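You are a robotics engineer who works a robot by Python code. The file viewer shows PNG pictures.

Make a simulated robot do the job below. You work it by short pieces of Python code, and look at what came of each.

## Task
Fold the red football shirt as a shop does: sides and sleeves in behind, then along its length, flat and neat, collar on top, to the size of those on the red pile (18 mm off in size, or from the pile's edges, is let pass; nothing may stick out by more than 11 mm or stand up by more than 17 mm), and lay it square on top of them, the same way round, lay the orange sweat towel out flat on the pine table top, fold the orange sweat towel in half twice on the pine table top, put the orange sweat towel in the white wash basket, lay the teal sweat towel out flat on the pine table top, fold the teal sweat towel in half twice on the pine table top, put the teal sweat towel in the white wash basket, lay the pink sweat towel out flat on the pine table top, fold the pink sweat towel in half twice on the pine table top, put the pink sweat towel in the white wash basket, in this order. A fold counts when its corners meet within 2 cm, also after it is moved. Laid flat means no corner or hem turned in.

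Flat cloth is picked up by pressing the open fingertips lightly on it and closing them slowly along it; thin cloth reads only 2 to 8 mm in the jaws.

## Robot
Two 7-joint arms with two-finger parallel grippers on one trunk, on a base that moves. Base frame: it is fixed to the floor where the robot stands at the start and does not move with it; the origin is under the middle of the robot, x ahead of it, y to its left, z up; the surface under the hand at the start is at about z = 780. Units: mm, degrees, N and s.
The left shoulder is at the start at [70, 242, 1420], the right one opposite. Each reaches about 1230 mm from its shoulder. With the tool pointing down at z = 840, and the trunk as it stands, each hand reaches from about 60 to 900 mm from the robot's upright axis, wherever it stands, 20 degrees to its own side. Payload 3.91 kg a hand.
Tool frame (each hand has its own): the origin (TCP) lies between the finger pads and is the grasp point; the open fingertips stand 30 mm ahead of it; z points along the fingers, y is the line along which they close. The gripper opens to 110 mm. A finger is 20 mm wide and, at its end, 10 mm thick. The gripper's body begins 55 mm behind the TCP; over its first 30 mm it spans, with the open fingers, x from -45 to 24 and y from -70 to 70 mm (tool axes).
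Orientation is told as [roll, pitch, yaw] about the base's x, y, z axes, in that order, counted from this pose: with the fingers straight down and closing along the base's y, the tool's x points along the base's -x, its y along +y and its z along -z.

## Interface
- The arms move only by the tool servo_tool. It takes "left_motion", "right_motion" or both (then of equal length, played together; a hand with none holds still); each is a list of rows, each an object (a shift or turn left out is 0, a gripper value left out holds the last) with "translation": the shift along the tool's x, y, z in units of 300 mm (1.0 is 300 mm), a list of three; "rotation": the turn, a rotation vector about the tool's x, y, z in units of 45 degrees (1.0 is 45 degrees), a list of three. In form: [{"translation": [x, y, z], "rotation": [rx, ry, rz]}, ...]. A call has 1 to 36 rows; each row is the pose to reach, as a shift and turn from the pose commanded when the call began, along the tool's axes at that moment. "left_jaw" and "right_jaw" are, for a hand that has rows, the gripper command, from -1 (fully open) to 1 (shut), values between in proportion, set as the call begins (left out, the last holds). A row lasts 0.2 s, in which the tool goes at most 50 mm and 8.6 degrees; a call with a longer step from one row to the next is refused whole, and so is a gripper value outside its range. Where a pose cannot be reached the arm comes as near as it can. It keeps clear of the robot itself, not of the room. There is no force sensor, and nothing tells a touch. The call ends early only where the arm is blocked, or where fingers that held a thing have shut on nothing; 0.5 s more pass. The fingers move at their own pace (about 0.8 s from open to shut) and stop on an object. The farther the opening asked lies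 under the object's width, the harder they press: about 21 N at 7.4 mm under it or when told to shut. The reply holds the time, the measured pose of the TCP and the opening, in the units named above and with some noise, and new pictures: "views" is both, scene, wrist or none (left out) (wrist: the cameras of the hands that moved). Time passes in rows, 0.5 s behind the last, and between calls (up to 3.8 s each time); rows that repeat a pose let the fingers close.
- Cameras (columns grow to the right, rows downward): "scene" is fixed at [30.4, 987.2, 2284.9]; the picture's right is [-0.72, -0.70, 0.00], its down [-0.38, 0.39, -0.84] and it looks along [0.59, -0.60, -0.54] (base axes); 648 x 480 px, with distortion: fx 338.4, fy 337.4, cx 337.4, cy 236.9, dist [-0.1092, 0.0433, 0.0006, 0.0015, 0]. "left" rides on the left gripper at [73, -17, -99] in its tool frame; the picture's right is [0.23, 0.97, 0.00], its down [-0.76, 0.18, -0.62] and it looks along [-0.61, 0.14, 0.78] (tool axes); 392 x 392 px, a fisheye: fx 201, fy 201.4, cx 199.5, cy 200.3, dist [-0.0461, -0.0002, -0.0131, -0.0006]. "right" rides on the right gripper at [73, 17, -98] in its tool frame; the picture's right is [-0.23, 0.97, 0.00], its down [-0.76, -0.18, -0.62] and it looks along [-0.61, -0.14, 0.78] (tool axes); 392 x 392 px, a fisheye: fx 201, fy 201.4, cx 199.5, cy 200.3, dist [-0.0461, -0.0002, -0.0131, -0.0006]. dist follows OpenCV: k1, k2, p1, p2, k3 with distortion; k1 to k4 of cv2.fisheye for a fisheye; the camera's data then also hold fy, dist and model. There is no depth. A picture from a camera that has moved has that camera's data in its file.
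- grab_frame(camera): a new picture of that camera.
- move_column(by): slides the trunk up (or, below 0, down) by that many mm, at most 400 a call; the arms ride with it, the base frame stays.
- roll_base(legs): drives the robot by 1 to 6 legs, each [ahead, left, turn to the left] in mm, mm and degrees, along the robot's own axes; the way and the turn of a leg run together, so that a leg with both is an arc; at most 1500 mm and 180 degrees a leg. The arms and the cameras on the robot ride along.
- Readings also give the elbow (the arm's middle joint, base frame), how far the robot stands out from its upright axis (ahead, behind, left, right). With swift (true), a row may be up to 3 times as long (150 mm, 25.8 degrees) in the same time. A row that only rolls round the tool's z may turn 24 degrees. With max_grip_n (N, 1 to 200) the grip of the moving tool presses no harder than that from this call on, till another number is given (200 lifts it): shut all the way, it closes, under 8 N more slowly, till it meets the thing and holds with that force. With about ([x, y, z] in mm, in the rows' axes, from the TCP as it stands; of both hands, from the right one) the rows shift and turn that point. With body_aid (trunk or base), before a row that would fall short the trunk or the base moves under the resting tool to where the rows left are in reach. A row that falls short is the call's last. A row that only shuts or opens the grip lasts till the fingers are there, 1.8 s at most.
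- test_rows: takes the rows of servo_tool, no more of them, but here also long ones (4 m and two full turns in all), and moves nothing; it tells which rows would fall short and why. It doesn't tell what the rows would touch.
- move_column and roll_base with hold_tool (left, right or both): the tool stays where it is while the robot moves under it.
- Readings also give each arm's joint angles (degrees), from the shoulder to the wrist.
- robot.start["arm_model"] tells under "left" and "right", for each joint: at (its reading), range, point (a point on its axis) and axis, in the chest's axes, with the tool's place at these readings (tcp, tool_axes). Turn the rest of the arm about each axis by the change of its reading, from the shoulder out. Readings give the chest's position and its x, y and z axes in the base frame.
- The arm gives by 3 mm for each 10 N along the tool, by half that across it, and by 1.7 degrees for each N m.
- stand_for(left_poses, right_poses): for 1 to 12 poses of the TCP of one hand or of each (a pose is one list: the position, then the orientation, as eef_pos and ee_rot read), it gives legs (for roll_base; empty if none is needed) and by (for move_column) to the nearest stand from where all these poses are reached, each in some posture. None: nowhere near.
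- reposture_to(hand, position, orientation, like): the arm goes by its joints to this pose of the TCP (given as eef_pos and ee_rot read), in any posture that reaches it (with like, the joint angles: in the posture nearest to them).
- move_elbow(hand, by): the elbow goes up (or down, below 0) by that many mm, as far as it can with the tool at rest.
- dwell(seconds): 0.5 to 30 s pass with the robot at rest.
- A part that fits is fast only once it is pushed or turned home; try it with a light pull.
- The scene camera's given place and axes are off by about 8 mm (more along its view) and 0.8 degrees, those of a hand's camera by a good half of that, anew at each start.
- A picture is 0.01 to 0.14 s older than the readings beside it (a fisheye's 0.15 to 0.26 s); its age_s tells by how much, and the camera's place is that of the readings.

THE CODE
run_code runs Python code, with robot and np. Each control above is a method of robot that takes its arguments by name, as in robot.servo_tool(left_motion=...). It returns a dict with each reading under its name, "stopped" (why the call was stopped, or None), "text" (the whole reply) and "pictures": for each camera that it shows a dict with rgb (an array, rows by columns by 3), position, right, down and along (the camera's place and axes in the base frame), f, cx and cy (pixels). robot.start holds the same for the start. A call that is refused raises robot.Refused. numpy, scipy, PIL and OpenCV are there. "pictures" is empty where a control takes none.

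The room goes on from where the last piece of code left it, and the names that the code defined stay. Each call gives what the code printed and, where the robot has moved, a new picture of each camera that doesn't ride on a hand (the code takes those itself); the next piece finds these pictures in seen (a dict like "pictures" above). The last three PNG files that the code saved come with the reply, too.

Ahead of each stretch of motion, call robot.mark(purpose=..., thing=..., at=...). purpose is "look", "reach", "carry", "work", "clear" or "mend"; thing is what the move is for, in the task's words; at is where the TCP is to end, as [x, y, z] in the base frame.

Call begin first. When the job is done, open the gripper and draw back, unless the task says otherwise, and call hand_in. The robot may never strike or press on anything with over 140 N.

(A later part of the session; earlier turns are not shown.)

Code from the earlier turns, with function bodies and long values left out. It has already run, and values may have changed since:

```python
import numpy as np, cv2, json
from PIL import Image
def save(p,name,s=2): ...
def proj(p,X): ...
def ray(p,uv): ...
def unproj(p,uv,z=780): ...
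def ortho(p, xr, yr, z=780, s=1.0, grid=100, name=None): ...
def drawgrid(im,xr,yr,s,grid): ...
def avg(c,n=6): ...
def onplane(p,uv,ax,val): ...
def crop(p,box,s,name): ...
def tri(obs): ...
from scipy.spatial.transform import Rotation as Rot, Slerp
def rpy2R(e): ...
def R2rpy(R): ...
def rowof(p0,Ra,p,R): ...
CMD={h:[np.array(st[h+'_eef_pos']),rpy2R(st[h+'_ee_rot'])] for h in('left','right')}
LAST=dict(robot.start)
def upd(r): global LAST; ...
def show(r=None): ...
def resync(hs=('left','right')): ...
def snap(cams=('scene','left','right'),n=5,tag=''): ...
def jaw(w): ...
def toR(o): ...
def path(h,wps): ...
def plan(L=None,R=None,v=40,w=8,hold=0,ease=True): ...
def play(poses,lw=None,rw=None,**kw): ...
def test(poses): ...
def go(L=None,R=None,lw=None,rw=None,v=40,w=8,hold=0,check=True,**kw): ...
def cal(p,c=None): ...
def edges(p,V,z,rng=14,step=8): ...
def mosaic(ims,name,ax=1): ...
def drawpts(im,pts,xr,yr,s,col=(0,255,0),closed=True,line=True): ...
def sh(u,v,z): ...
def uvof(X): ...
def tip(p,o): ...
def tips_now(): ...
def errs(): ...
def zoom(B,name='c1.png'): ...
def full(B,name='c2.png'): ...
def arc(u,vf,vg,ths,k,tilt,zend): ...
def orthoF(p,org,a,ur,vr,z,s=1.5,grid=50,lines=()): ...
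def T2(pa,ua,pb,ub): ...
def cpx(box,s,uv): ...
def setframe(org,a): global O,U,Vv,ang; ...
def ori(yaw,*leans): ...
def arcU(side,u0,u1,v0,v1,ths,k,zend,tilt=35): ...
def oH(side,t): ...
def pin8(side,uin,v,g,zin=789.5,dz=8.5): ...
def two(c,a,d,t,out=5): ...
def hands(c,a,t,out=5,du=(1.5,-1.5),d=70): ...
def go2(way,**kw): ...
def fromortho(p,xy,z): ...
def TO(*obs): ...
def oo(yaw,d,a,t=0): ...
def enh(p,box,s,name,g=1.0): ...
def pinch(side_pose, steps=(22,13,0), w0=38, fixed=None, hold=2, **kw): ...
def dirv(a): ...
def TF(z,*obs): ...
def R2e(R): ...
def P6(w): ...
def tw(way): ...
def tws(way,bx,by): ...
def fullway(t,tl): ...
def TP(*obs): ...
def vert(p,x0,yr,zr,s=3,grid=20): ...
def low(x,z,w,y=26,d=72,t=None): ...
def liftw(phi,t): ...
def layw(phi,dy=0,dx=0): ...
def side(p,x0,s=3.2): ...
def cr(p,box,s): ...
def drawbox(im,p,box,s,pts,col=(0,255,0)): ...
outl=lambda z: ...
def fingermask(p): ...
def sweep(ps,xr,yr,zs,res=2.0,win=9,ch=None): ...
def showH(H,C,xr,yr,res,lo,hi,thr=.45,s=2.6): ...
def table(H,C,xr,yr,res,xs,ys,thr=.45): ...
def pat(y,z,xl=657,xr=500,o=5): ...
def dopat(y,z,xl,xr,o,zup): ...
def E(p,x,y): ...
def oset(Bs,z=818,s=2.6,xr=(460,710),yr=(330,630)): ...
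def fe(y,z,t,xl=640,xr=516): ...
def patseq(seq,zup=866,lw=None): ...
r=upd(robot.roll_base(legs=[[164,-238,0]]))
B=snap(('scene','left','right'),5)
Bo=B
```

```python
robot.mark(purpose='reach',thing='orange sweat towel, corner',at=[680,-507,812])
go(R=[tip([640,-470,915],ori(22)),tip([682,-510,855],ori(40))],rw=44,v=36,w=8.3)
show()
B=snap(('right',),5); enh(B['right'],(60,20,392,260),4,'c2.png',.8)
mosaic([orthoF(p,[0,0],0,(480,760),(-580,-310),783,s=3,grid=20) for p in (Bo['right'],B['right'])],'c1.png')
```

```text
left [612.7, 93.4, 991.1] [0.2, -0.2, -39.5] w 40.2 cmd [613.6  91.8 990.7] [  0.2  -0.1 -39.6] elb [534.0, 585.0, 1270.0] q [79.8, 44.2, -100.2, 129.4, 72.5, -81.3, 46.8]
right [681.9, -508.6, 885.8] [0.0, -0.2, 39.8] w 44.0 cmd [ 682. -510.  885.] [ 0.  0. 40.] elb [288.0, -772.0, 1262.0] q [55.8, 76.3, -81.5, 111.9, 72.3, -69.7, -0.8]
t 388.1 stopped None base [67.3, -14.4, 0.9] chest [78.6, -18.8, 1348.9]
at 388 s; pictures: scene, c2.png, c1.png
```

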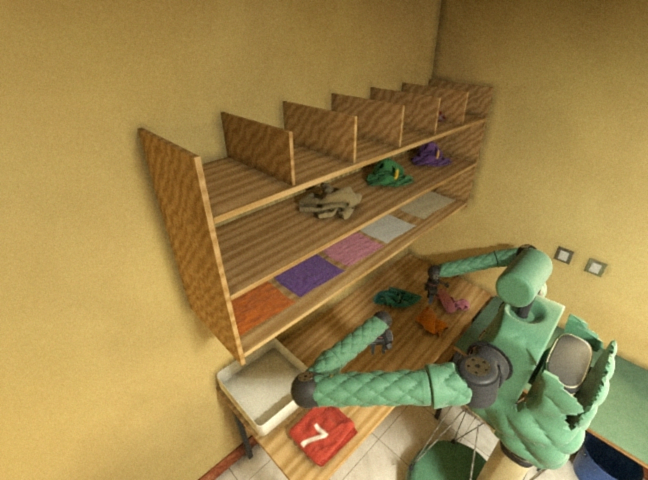

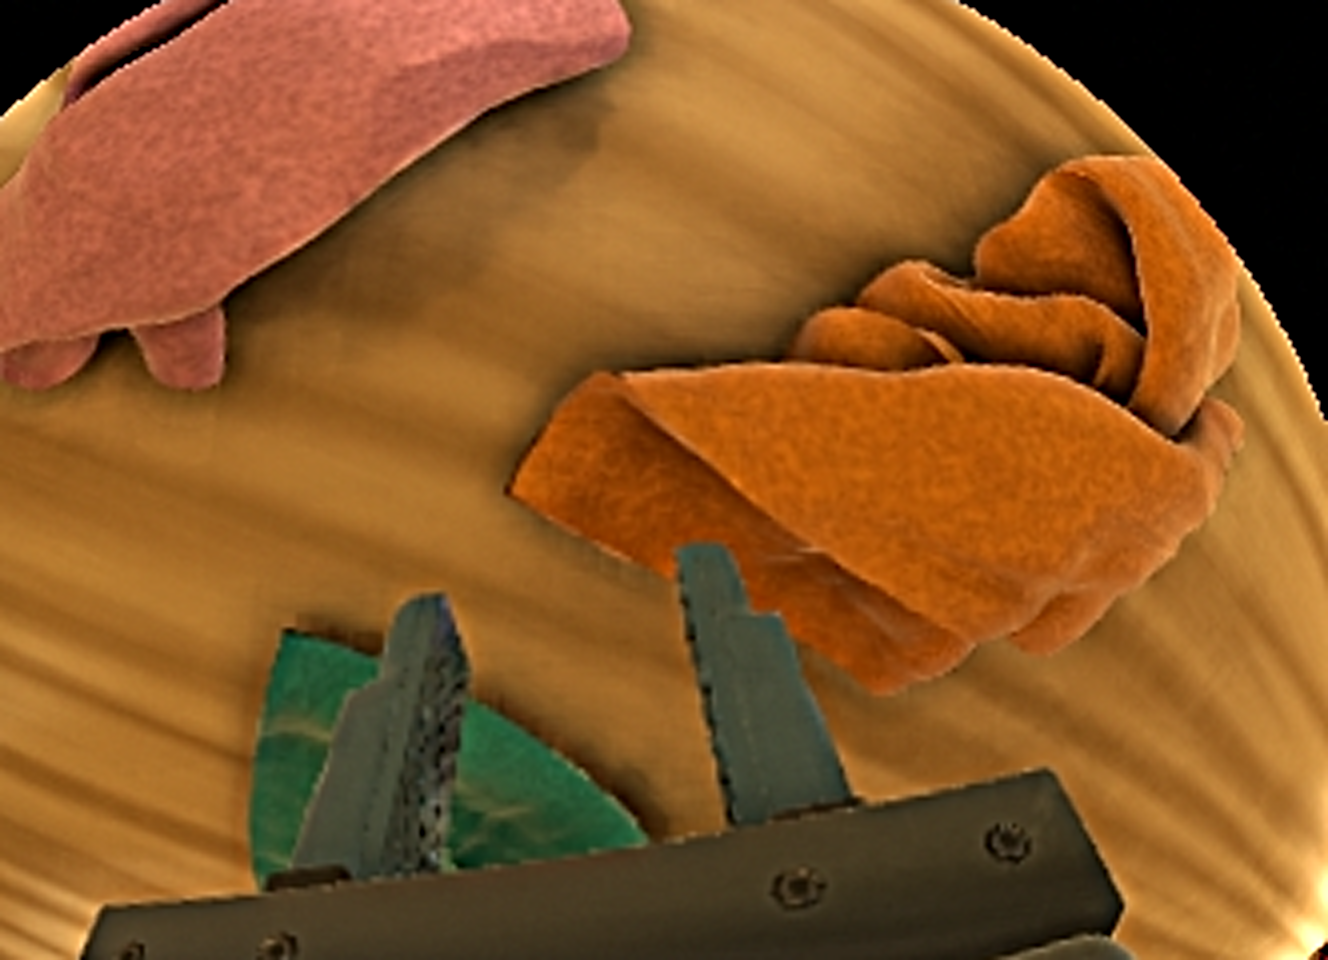

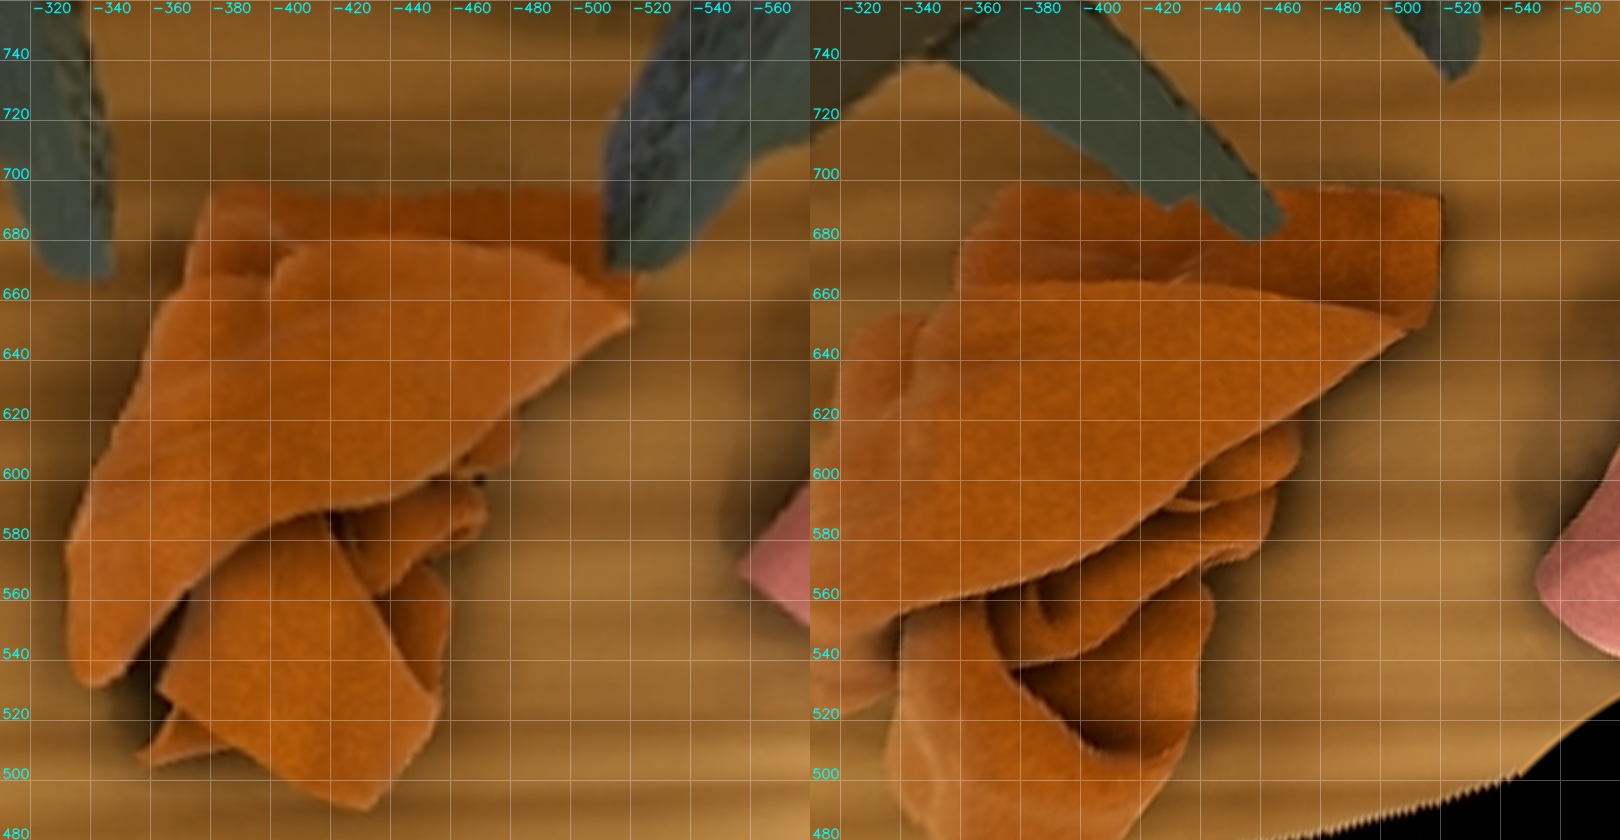

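```python
oR=ori(30); pR=np.array([680,-502,780.])
go(R=[tip(pR+[2,-2,22],oR),tip(pR,oR)],rw=36,v=25,hold=1)
pinch({'right':(pR,oR)},w0=36,steps=(22,13,0),fixed={'right':dirv(120)})
print(LAST['right_width'])
robot.mark(purpose='carry',thing='orange sweat towel',at=[560,-130,1270])
go(R=[tip([668,-480,830],oR),tip([645,-440,930],ori(30,(-120,10)))],v=30)
show()
B=snap(('scene','right'),3); full(B)
```

```text
3.0
left [613.3, 92.9, 991.0] [0.2, -0.2, -39.5] w 40.2 cmd [613.6  91.8 990.7] [  0.2  -0.1 -39.6] elb [535.0, 584.0, 1270.0] q [79.8, 44.1, -100.2, 129.2, 72.6, -81.4, 46.7]
right [642.1, -442.6, 960.4] [4.9, -8.4, 29.6] w 3.0 cmd [ 642.4 -444.5  959.5] [ 5.  -8.6 29.6] elb [255.0, -784.0, 1291.0] q [57.5, 81.1, -79.2, 123.8, 75.9, -65.6, 14.5]
t 393.7 stopped None base [67.3, -14.4, 0.9] chest [77.8, -18.4, 1348.8]
at 394 s; pictures: scene, c2.png
```

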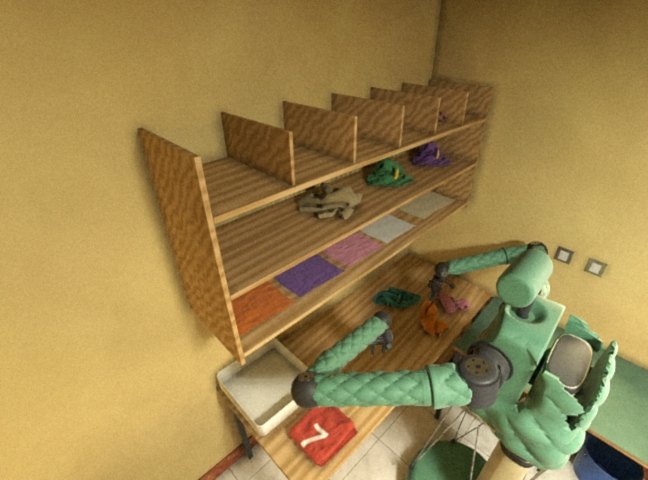

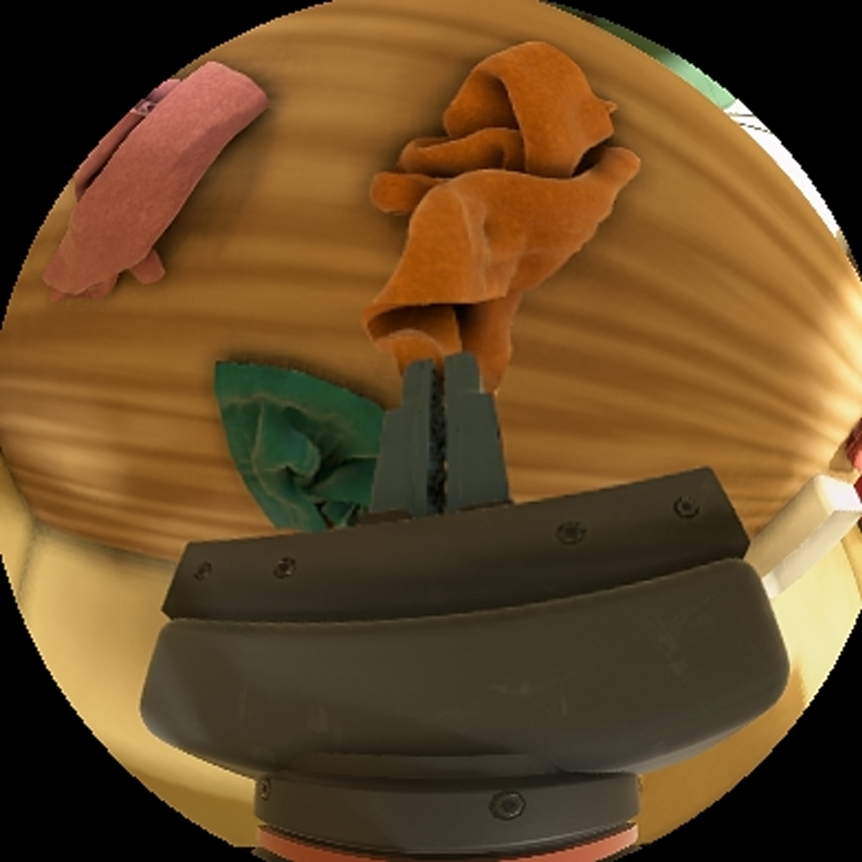

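```python
R=[tip([615,-370,1060],ori(35,(-110,22))),tip([590,-250,1190],ori(45,(-100,40))),tip([580,-130,1270],ori(50,(-95,52)))]
L=[tip([600,120,975],ori(-60,(90,20))),tip([585,130,990],ori(-80,(90,45))),tip([575,120,1000],ori(-90,(90,65)))]
go(L=L,R=R,v=42,w=8.3)
show()
B=snap(('scene','left','right'),4); full(B); crop(B['scene'],(340,220,480,380),6,'c1.png')
```

```text
left [575.1, 148.1, 1012.2] [0.1, -65.4, -89.9] w 40.2 cmd [ 575.   147.2 1012.7] [ -0. -65. -90.] elb [307.0, 727.0, 1228.0] q [54.9, 70.2, -84.8, 129.6, 125.9, -29.0, -73.1]
right [578.4, -151.9, 1288.6] [36.3, -40.0, 36.3] w 2.7 cmd [ 577.9 -153.6 1288.5] [ 36.3 -40.2  36.3] elb [361.0, -751.0, 1306.0] q [73.7, 70.0, -63.1, 140.8, 109.4, -51.3, 17.2]
t 397.1 stopped None base [67.3, -14.4, 0.9] chest [76.7, -15.4, 1350.1]
at 397 s; pictures: scene, c2.png, c1.png
```

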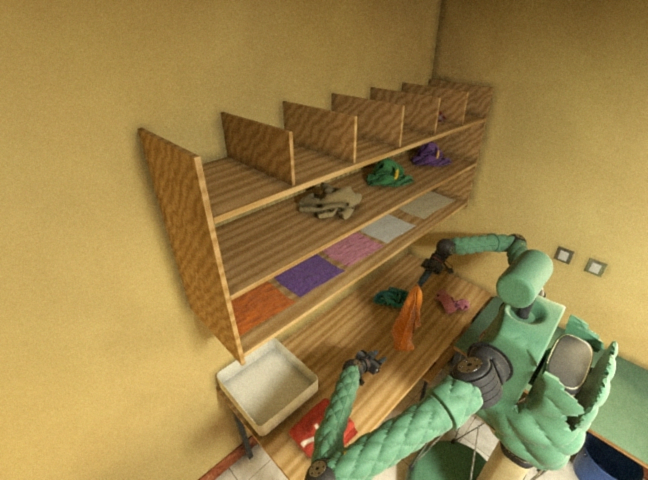

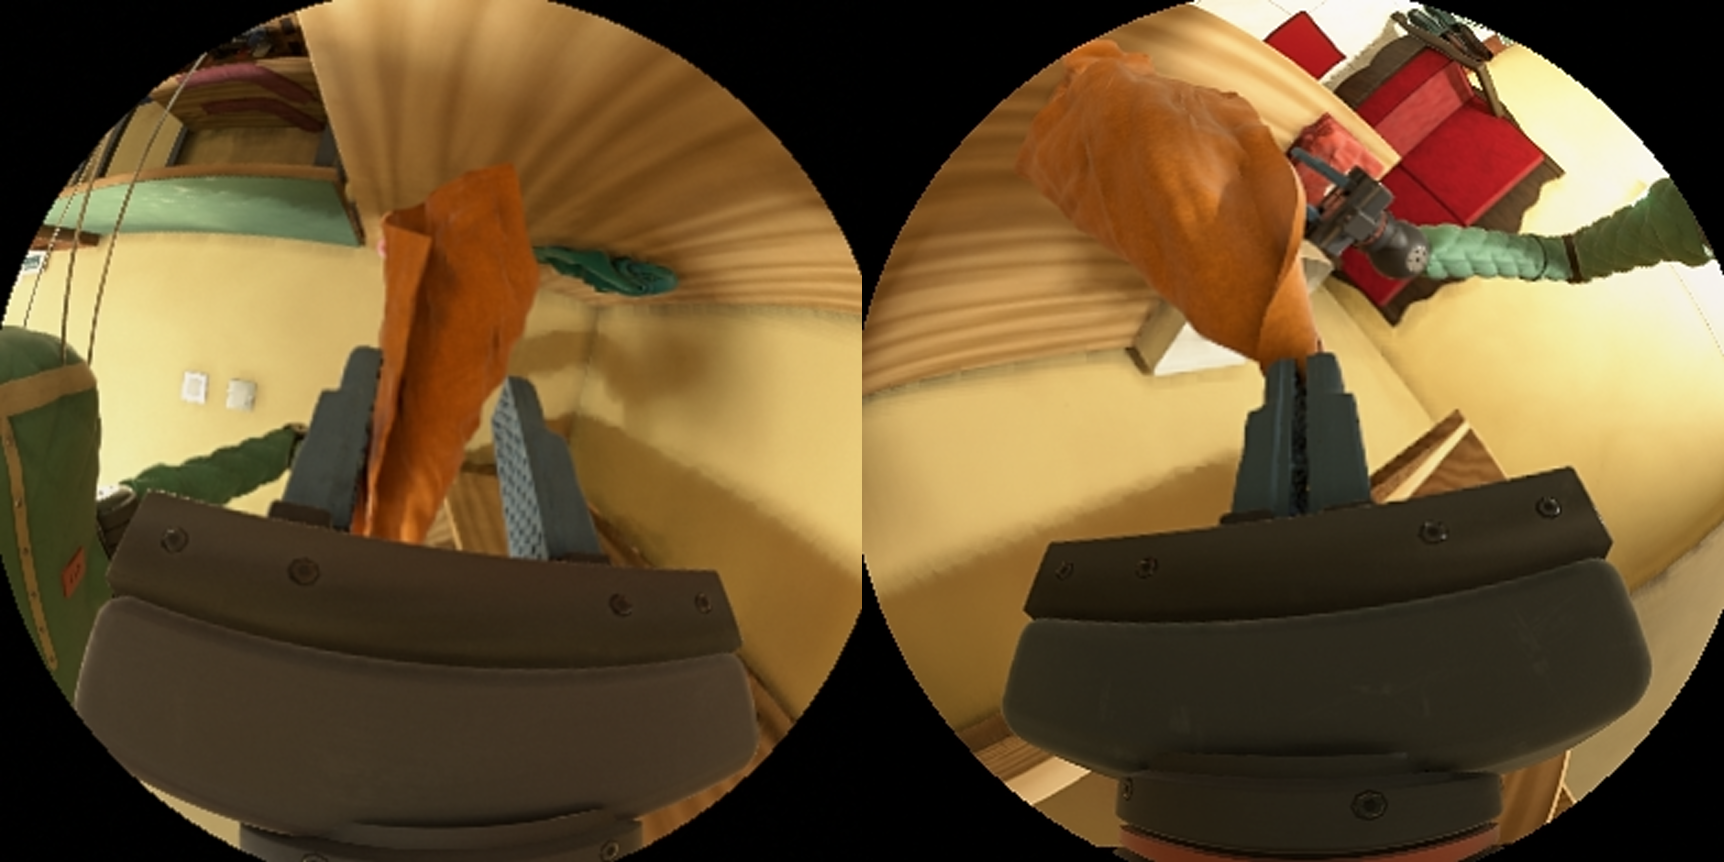

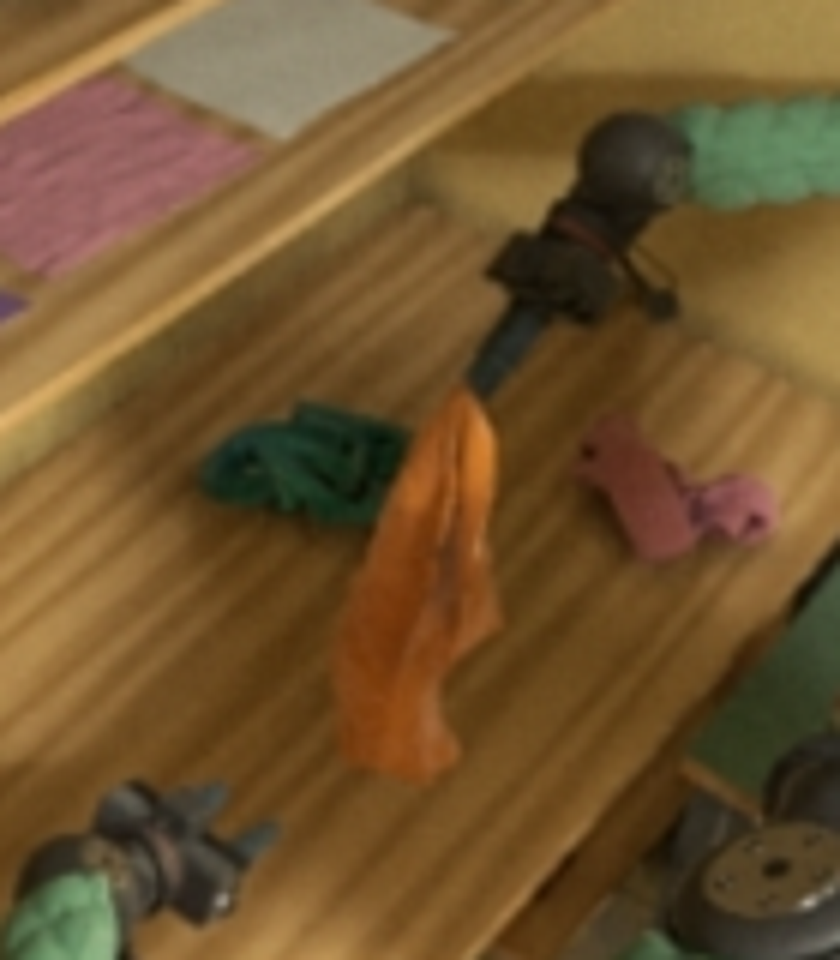

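```python
def plane(p,org,e1,e2,r1,r2,s=2,grid=50,g=0):
    """view on the plane org+a*e1+b*e2; picture: up=+b, left=+a"""
    a=np.arange(r1[1],r1[0],-1/s); b=np.arange(r2[1],r2[0],-1/s); A,Bm=np.meshgrid(a,b)
    X=np.array(org,float)+A[...,None]*np.array(e1,float)+Bm[...,None]*np.array(e2,float)
    uv=proj(cal(p),X).astype(np.float32); im=cv2.remap(p['rgb'],uv[...,0],uv[...,1],cv2.INTER_CUBIC)
    if g:
        f=im.astype(np.float32); f=f+g*(f-cv2.GaussianBlur(f,(0,0),s*5)); im=np.clip(f*(215/np.percentile(f.max(2),97)),0,255).astype(np.uint8)
    return drawgrid(im,r2,r1,s,grid) if grid else im
def vy(p,y0,xr=(430,730),zr=(780,1300),s=2,g=.8): return plane(p,[0,y0,0],[1,0,0],[0,0,1],xr,zr,s,g=g)
mosaic([vy(B['left'],-130),vy(B['scene'],-130)],'c1.png')
enh(B['left'],(150,60,270,250),7,'c2.png',1.2)
```

```text
at 397 s; pictures: c1.png, c2.png
```

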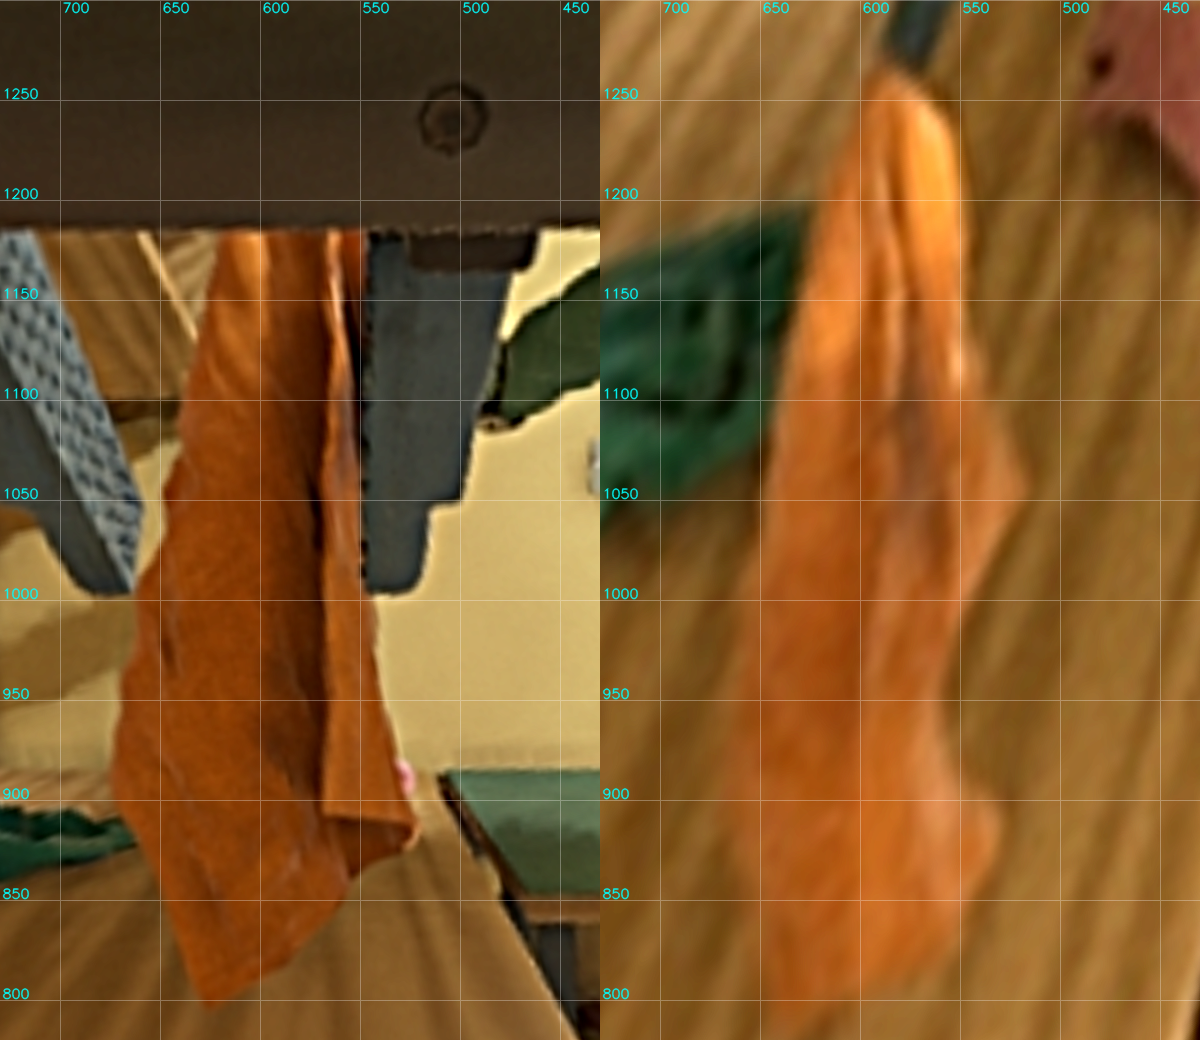

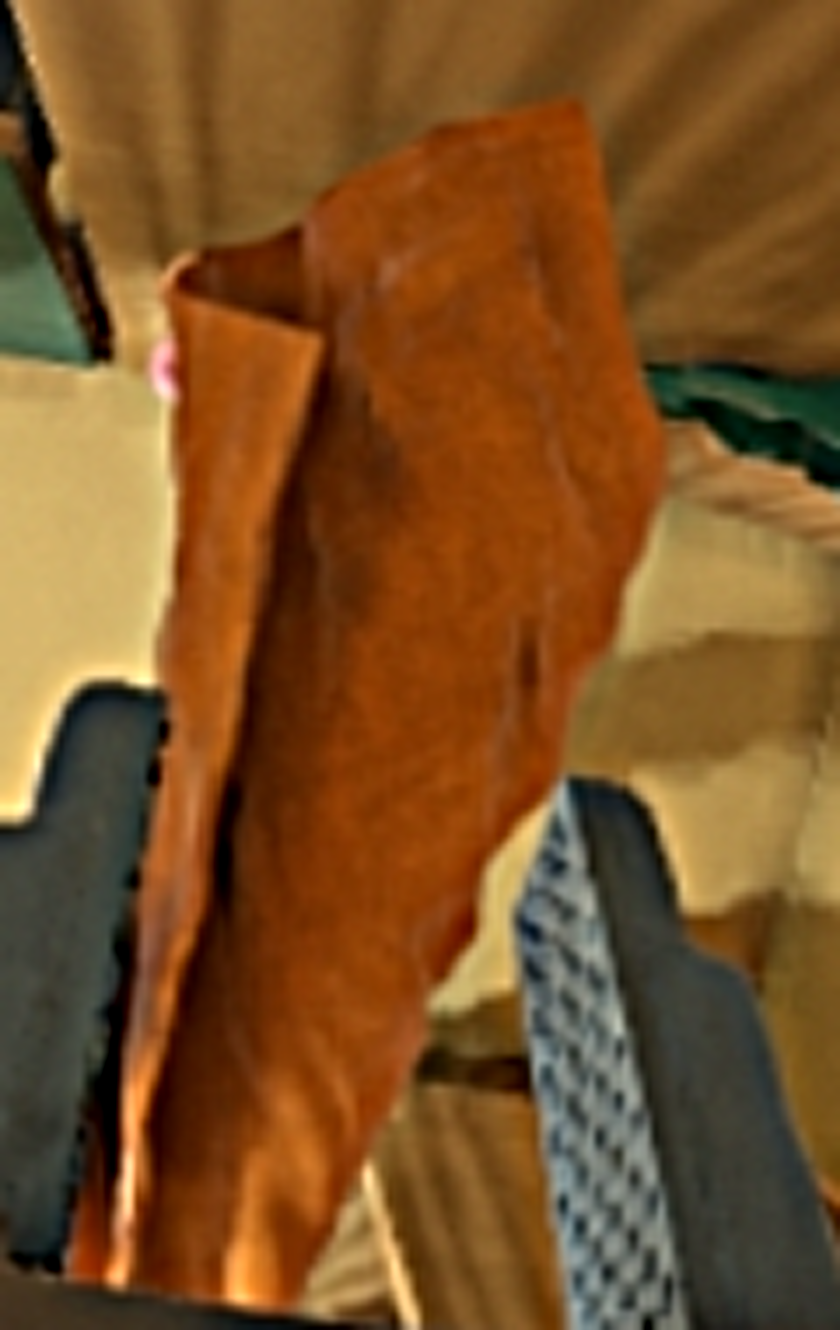

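```python
B1=B
robot.mark(purpose='reach',thing='orange sweat towel, second corner',at=[575,-95,915])
def hz(side,head,lean):
    """fingers point along heading `head` (deg), leaning `lean` from the vertical; closing line level; camera below/outside"""
    return ori(head,(head+180,lean))
go(L=[tip([630,-10,935],hz(1,-120,58))],lw=44,v=35)
show()
B=snap(('scene','left'),4); enh(B['left'],(120,60,300,250),6,'c2.png',1.2)
```

```text
left [642.7, 13.2, 951.2] [0.3, -58.1, -120.2] w 44.3 cmd [642.7  12.  950.9] [  -0.  -58. -120.] elb [492.0, 590.0, 1164.0] q [62.9, 45.0, -89.6, 110.5, 122.8, -53.0, -79.0]
right [577.9, -153.4, 1288.5] [36.3, -40.1, 36.2] w 2.7 cmd [ 577.9 -153.6 1288.5] [ 36.3 -40.2  36.3] elb [361.0, -751.0, 1306.0] q [73.9, 70.0, -63.0, 141.0, 109.4, -51.3, 17.5]
t 399.8 stopped None base [67.3, -14.4, 0.9] chest [78.4, -17.1, 1348.9]
at 400 s; pictures: scene, c2.png
```

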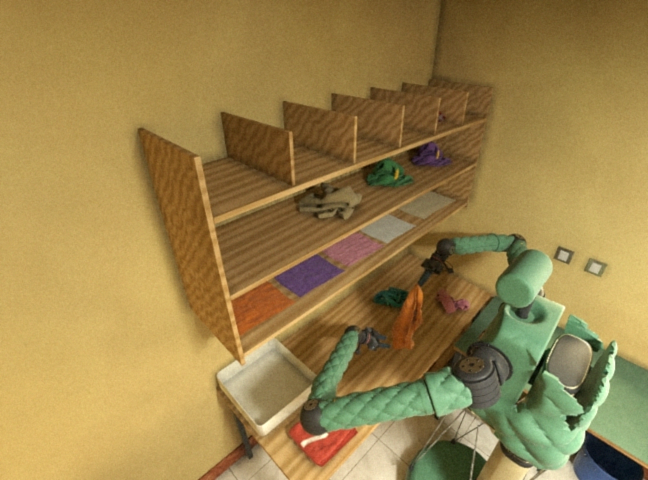

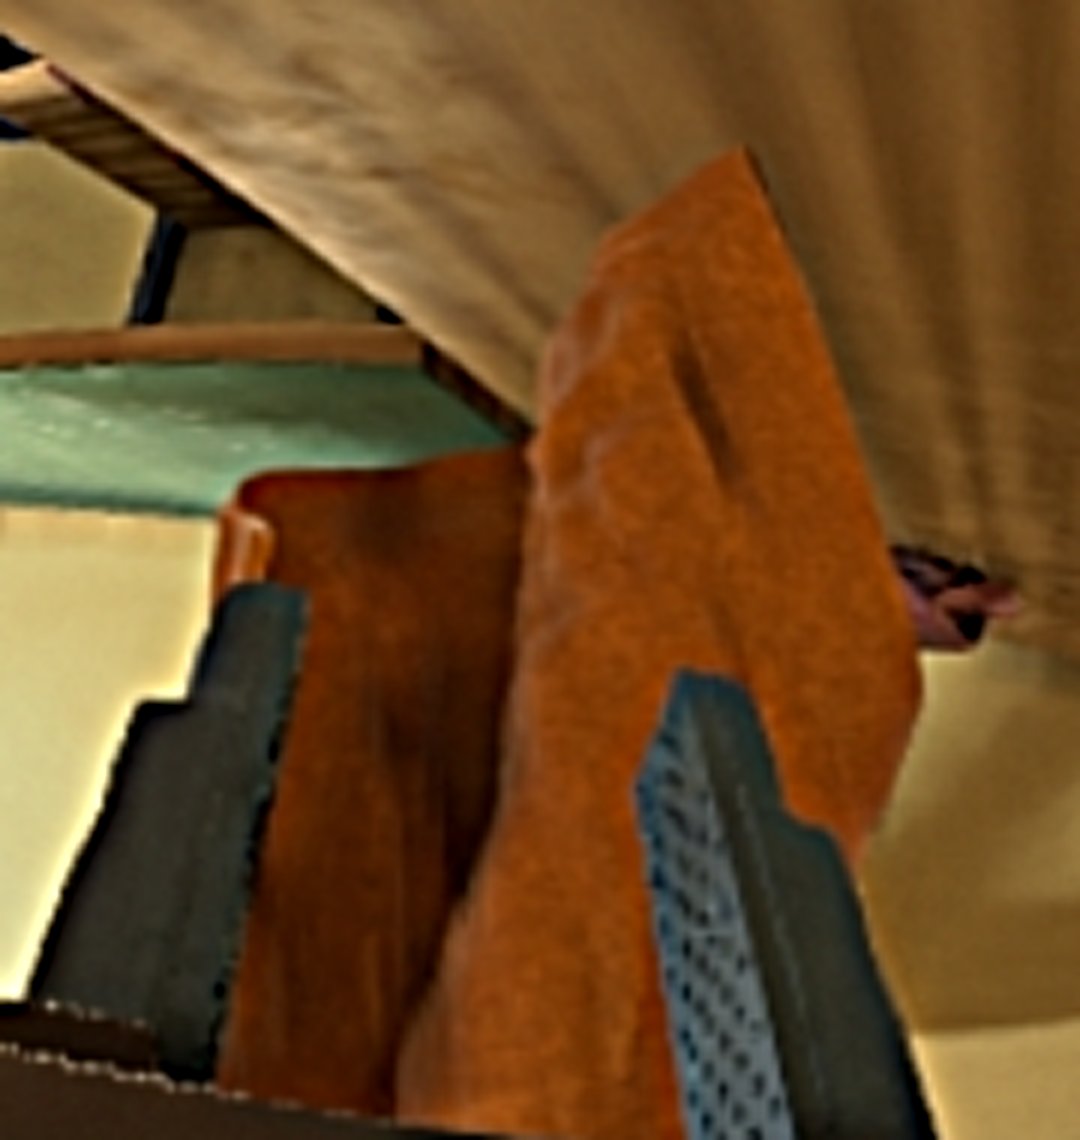

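```python
def E2(p,box,s,x,y): return (p,(x+box[0]*s,y+box[1]*s),s)
b1=((150,60),7); b2=((120,60),6)
print('corner',TP(E2(B1['left'],*b1,324,333),E2(B['left'],*b2,268,522)))
print('turn',TP(E2(B1['left'],*b1,168,285),E2(B['left'],*b2,226,505)))
print('bottom',TP(E2(B1['left'],*b1,578,100),E2(B['left'],*b2,743,147)))
print('ridge',TP(E2(B1['left'],*b1,303,225),E2(B['left'],*b2,545,350)))
print(cal(B['left'])['position'])
```

```text
corner (array([566.6, -48. , 911.7]), np.float64(0.0))
turn (array([526.5, -86.9, 899.9]), np.float64(1.7))
bottom (array([ 623.3, -107.1,  803.4]), np.float64(2.1))
ridge (array([ 556.3, -177.2,  838. ]), np.float64(4.0))
[688.72510609 127.1952454  940.49538183]
at 400 s; pictures: none, as the robot has not moved
```

```python
oL=hz(1,-136,72); dL=dirv(-136)
c=np.array([566.6,-48,912.])
g=c+dL*24+[0,0,9]
go(L=[tip(g-oL[:,2]*55,oL),tip(g,oL)],v=22)
B=snap(('left',),3)
go(L=[tip(g,oL)],lw=0,hold=3,check=False); print(LAST['left_width'])
B2=snap(('left',),3)
mosaic([enh(b['left'],(120,90,290,250),5,None,.8) for b in (B,B2)],'c1.png')
```

```text
3.2
at 407 s; pictures: scene, c1.png
```

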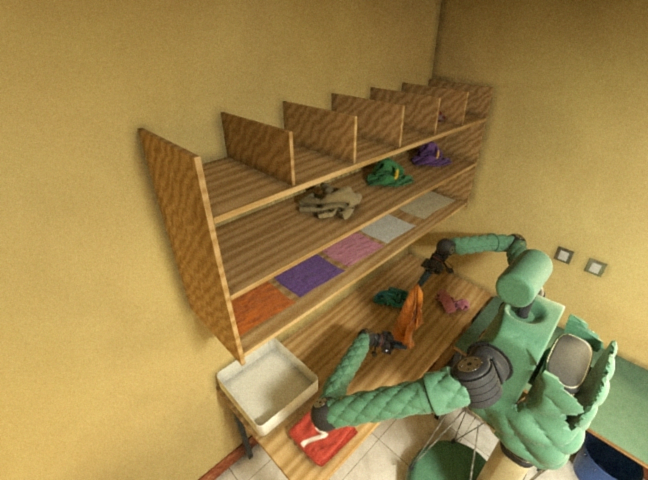

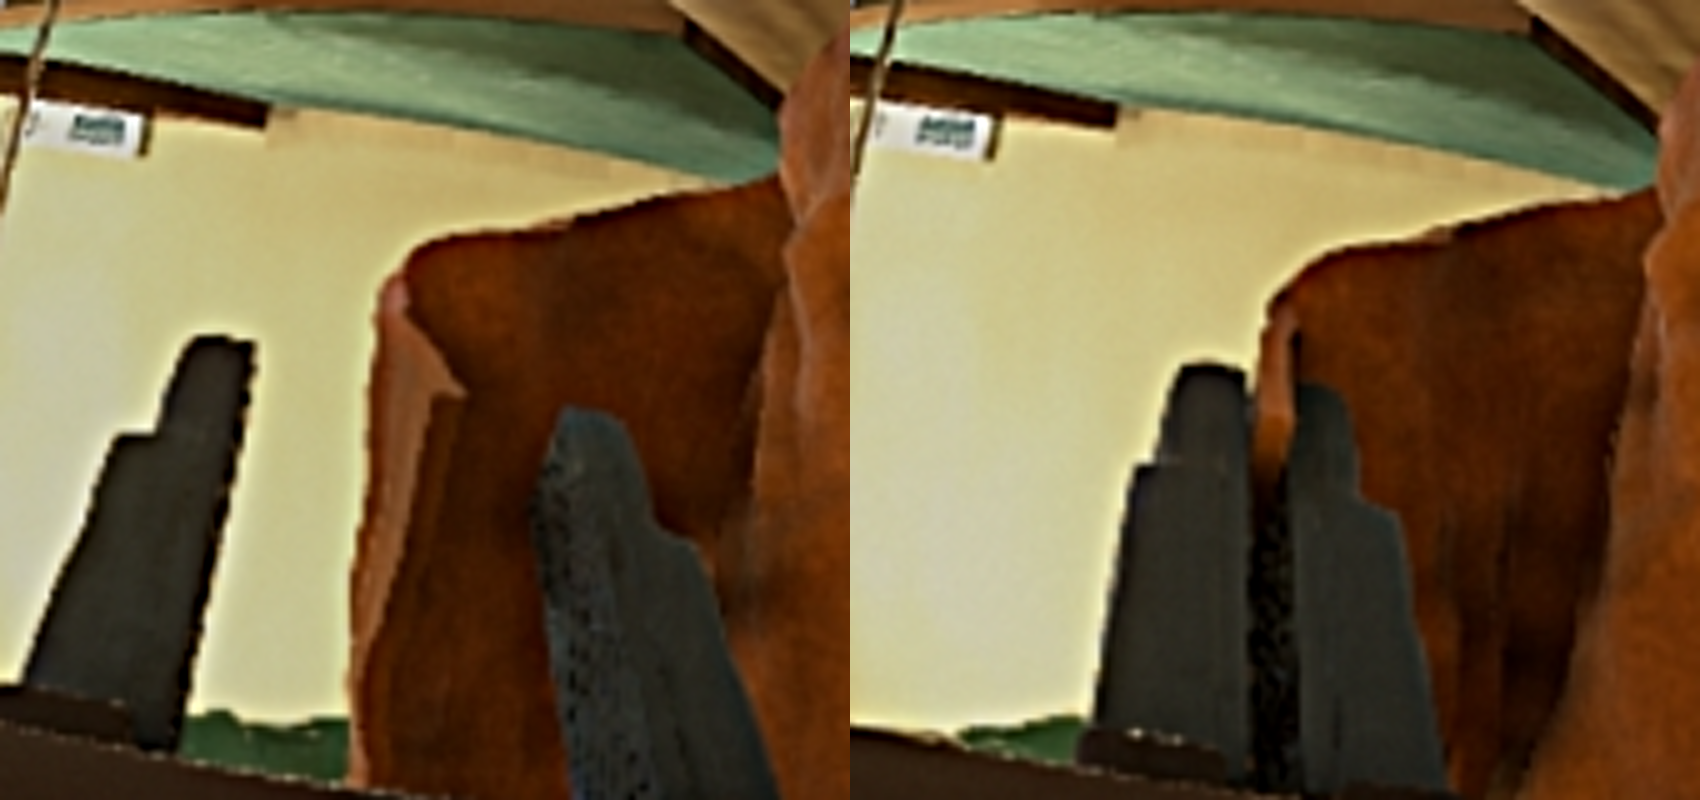

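```python
show()
```

```text
left [570.4, -43.9, 930.7] [0.8, -72.0, -136.9] w 3.2 cmd [569.9 -44.9 930.3] [  -0.  -72. -136.] elb [503.0, 535.0, 1098.0] q [55.8, 37.7, -87.9, 107.2, 132.6, -63.3, -92.5]
right [578.2, -153.6, 1288.4] [36.3, -40.1, 36.2] w 2.7 cmd [ 577.9 -153.6 1288.5] [ 36.3 -40.2  36.3] elb [362.0, -751.0, 1306.0] q [73.9, 70.0, -63.0, 141.0, 109.3, -51.3, 17.6]
t 406.9 stopped None base [67.3, -14.4, 0.9] chest [78.4, -17.9, 1349.5]
at 407 s; pictures: none, as the robot has not moved
```

```python
B=snap()
full(B)
```

```text
at 408 s; pictures: c2.png
```

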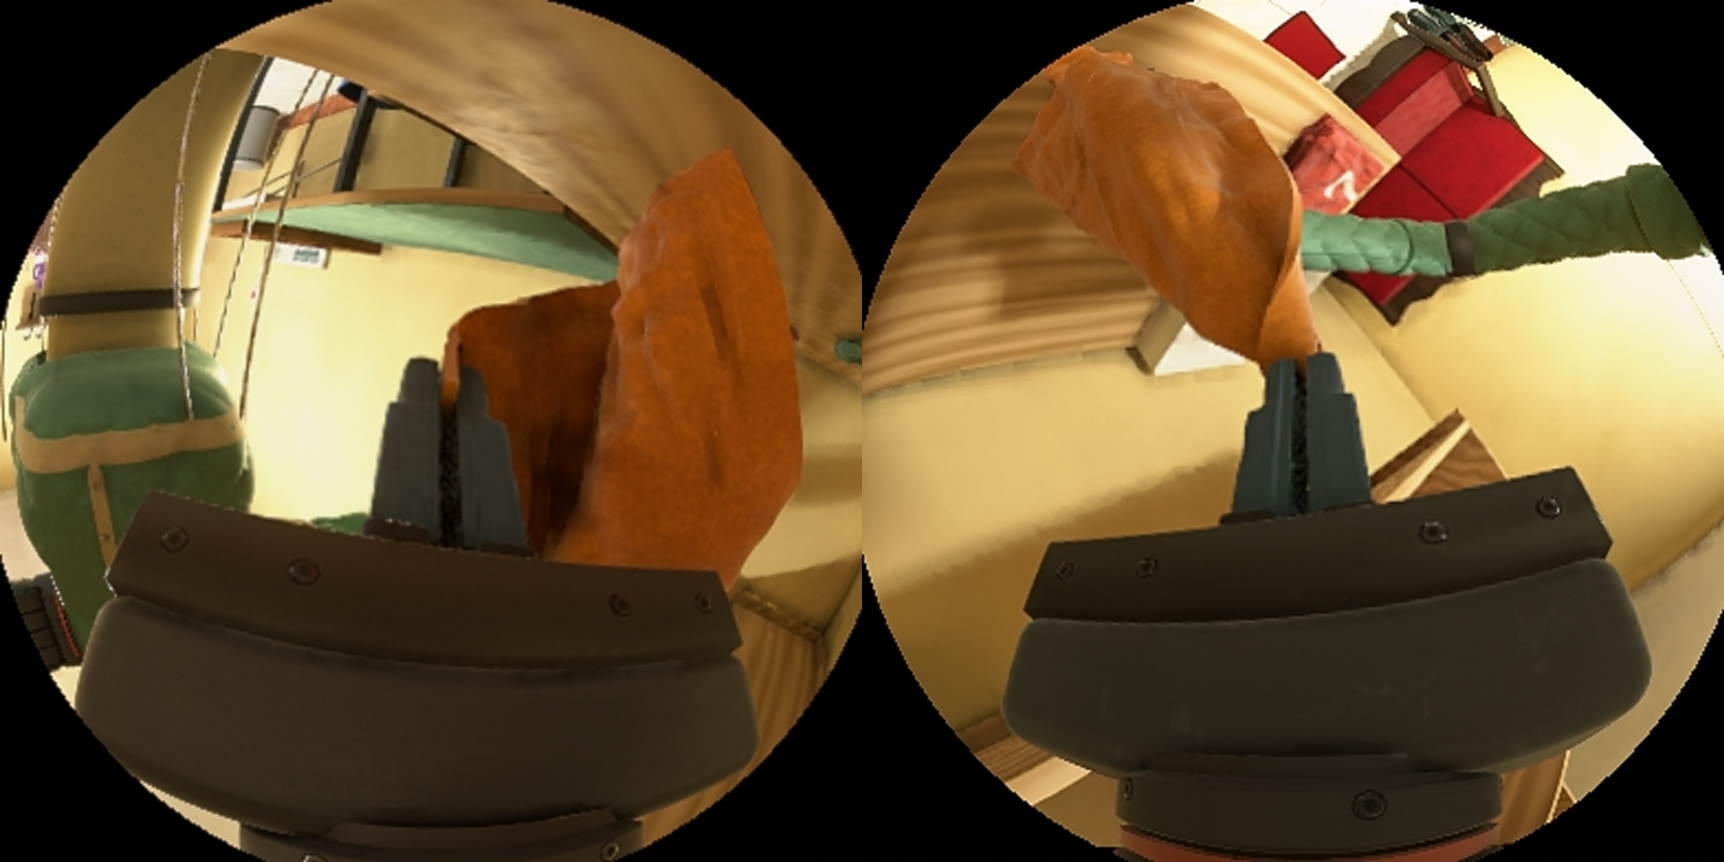

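```python
Image.fromarray(cv2.resize(B['scene']['rgb'],None,fx=2.4,fy=2.4,interpolation=cv2.INTER_CUBIC)).save('c1.png')
print(proj(cal(B['scene']),np.array([[580,-130,1270],[549,-65,921]])))
```

```text
[[418.48979829 284.22416302]
 [406.6521318  346.02006735]]
at 408 s; pictures: c1.png
```

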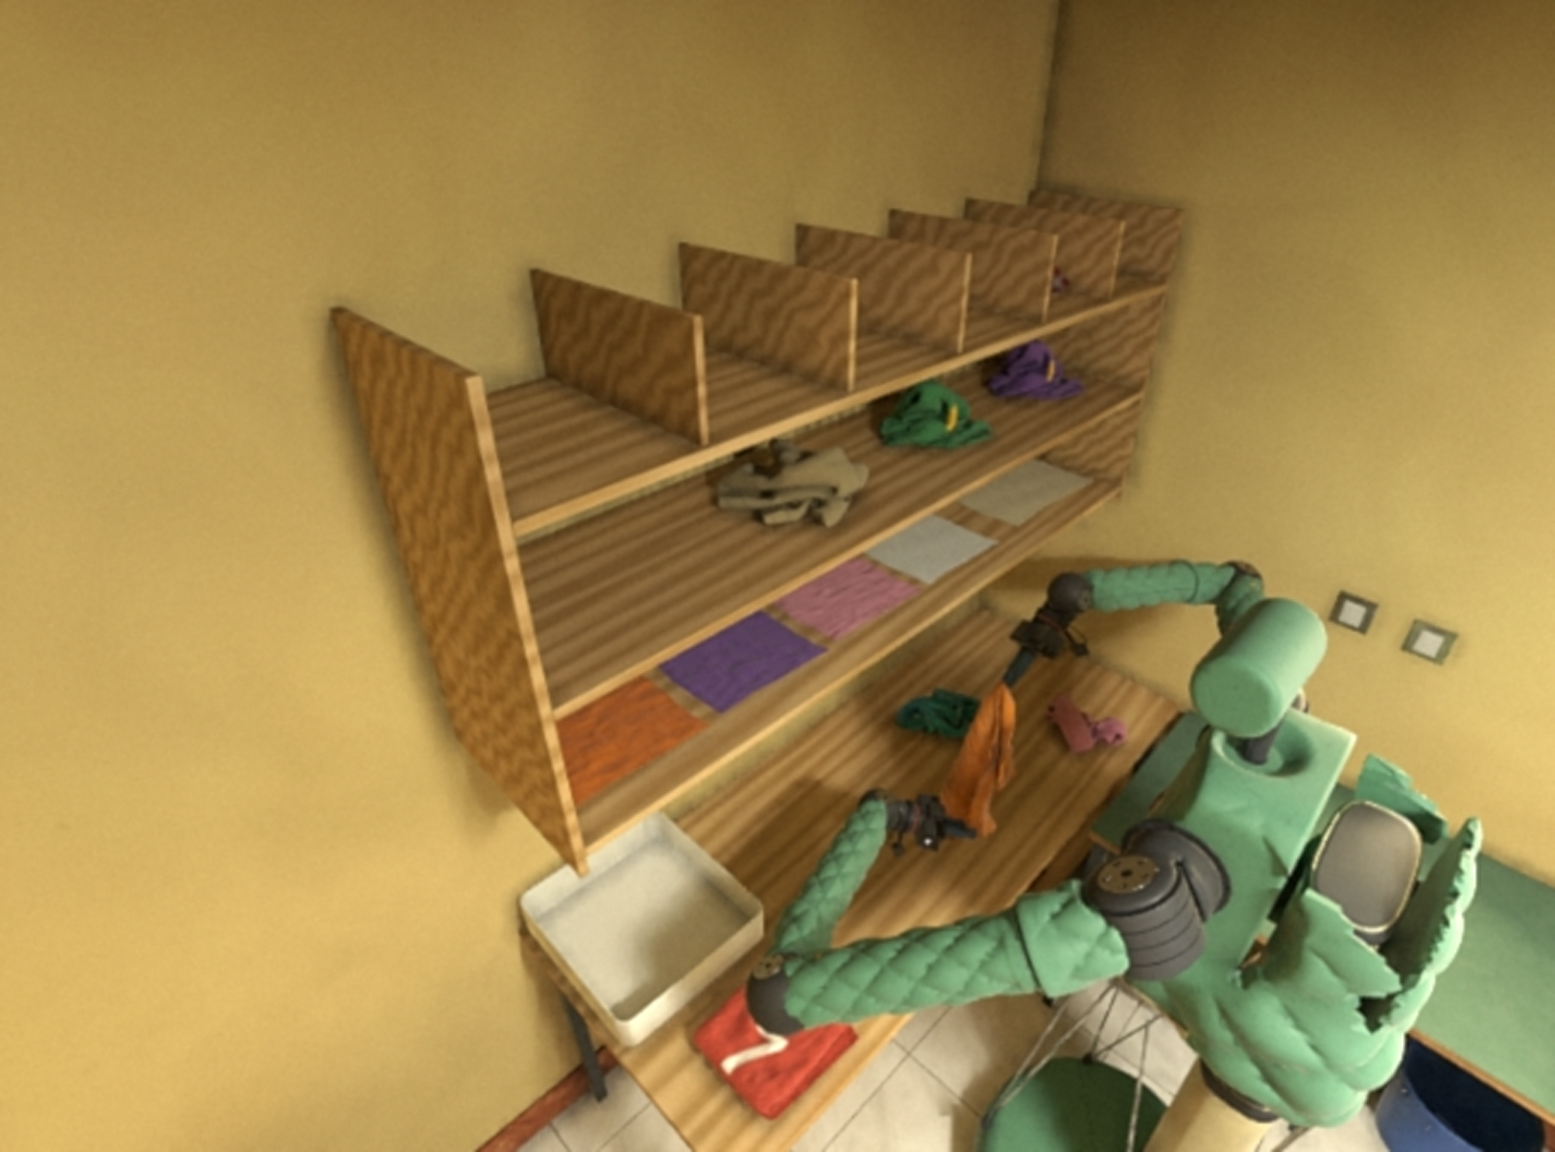

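```python
def tipof(h): return CMD[h][0]+30*CMD[h][1][:,2]
from scipy.spatial.transform import Slerp
def spread(cEnd,dEnd,RL,RR,n=4,dmid=None):
    pl,pr=tipof('left'),tipof('right'); c0=(pl+pr)/2; d0=pl-pr; L0=np.linalg.norm(d0); u0=d0/L0; u1=np.array(dEnd,float); L1=np.linalg.norm(u1); u1=u1/L1
    sl=Slerp([0,1],Rot.from_matrix([CMD['left'][1],RL])); sr=Slerp([0,1],Rot.from_matrix([CMD['right'][1],RR]))
    om=np.arccos(u0@u1); way=[]
    for f in np.linspace(0,1,n+1)[1:]:
        u=(np.sin((1-f)*om)*u0+np.sin(f*om)*u1)/np.sin(om); Lf=L0+(L1-L0)*f-(20*np.sin(np.pi*f)); c=c0+(np.array(cEnd,float)-c0)*f
        way.append([tip(c+u*Lf/2,sl(f).as_matrix()),tip(c-u*Lf/2,sr(f).as_matrix())])
    return way
way=spread((560,-10,1130),(0,335,0),ori(-90,(90,30)),ori(60,(-90,30)))
ps=plan([w[0] for w in way],[w[1] for w in way],40,8)
print(len(ps['left']),test(ps))
```

```text
10 every row is in reach
at 408 s; pictures: scene
```

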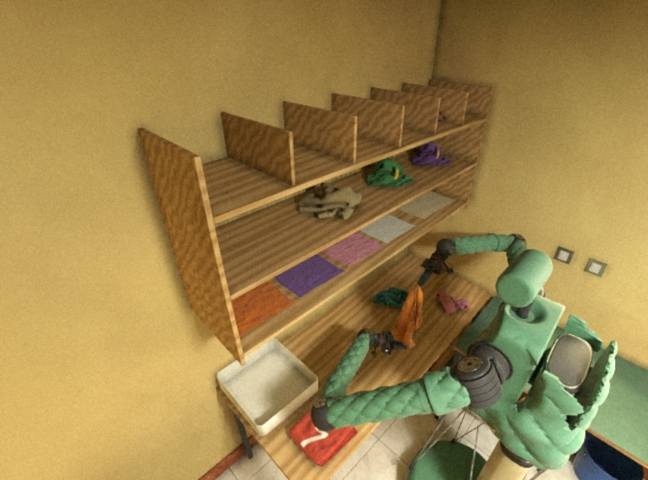

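```python
robot.mark(purpose='work',thing='orange sweat towel: spread it between the hands',at=[560,157,1130])
go2(way,v=40,w=8); show()
B=snap(); full(B)
crop(B['scene'],(300,220,520,420),5,'c1.png')
```

```text
left [559.4, 173.7, 1155.0] [0.0, -30.1, -89.9] w 3.0 cmd [ 560.   172.5 1156. ] [ -0. -30. -90.] elb [347.0, 726.0, 1337.0] q [87.1, 69.9, -90.7, 141.0, 97.5, -60.3, -22.6]
right [559.9, -191.1, 1156.0] [15.9, -25.7, 56.6] w 2.7 cmd [ 560.  -192.5 1156. ] [ 16.1 -25.7  56.3] elb [362.0, -748.0, 1285.0] q [70.3, 69.5, -72.1, 141.9, 94.6, -66.4, 10.1]
t 411.3 stopped None base [67.3, -14.4, 0.9] chest [76.8, -15.5, 1348.2]
at 412 s; pictures: scene, c2.png, c1.png
```

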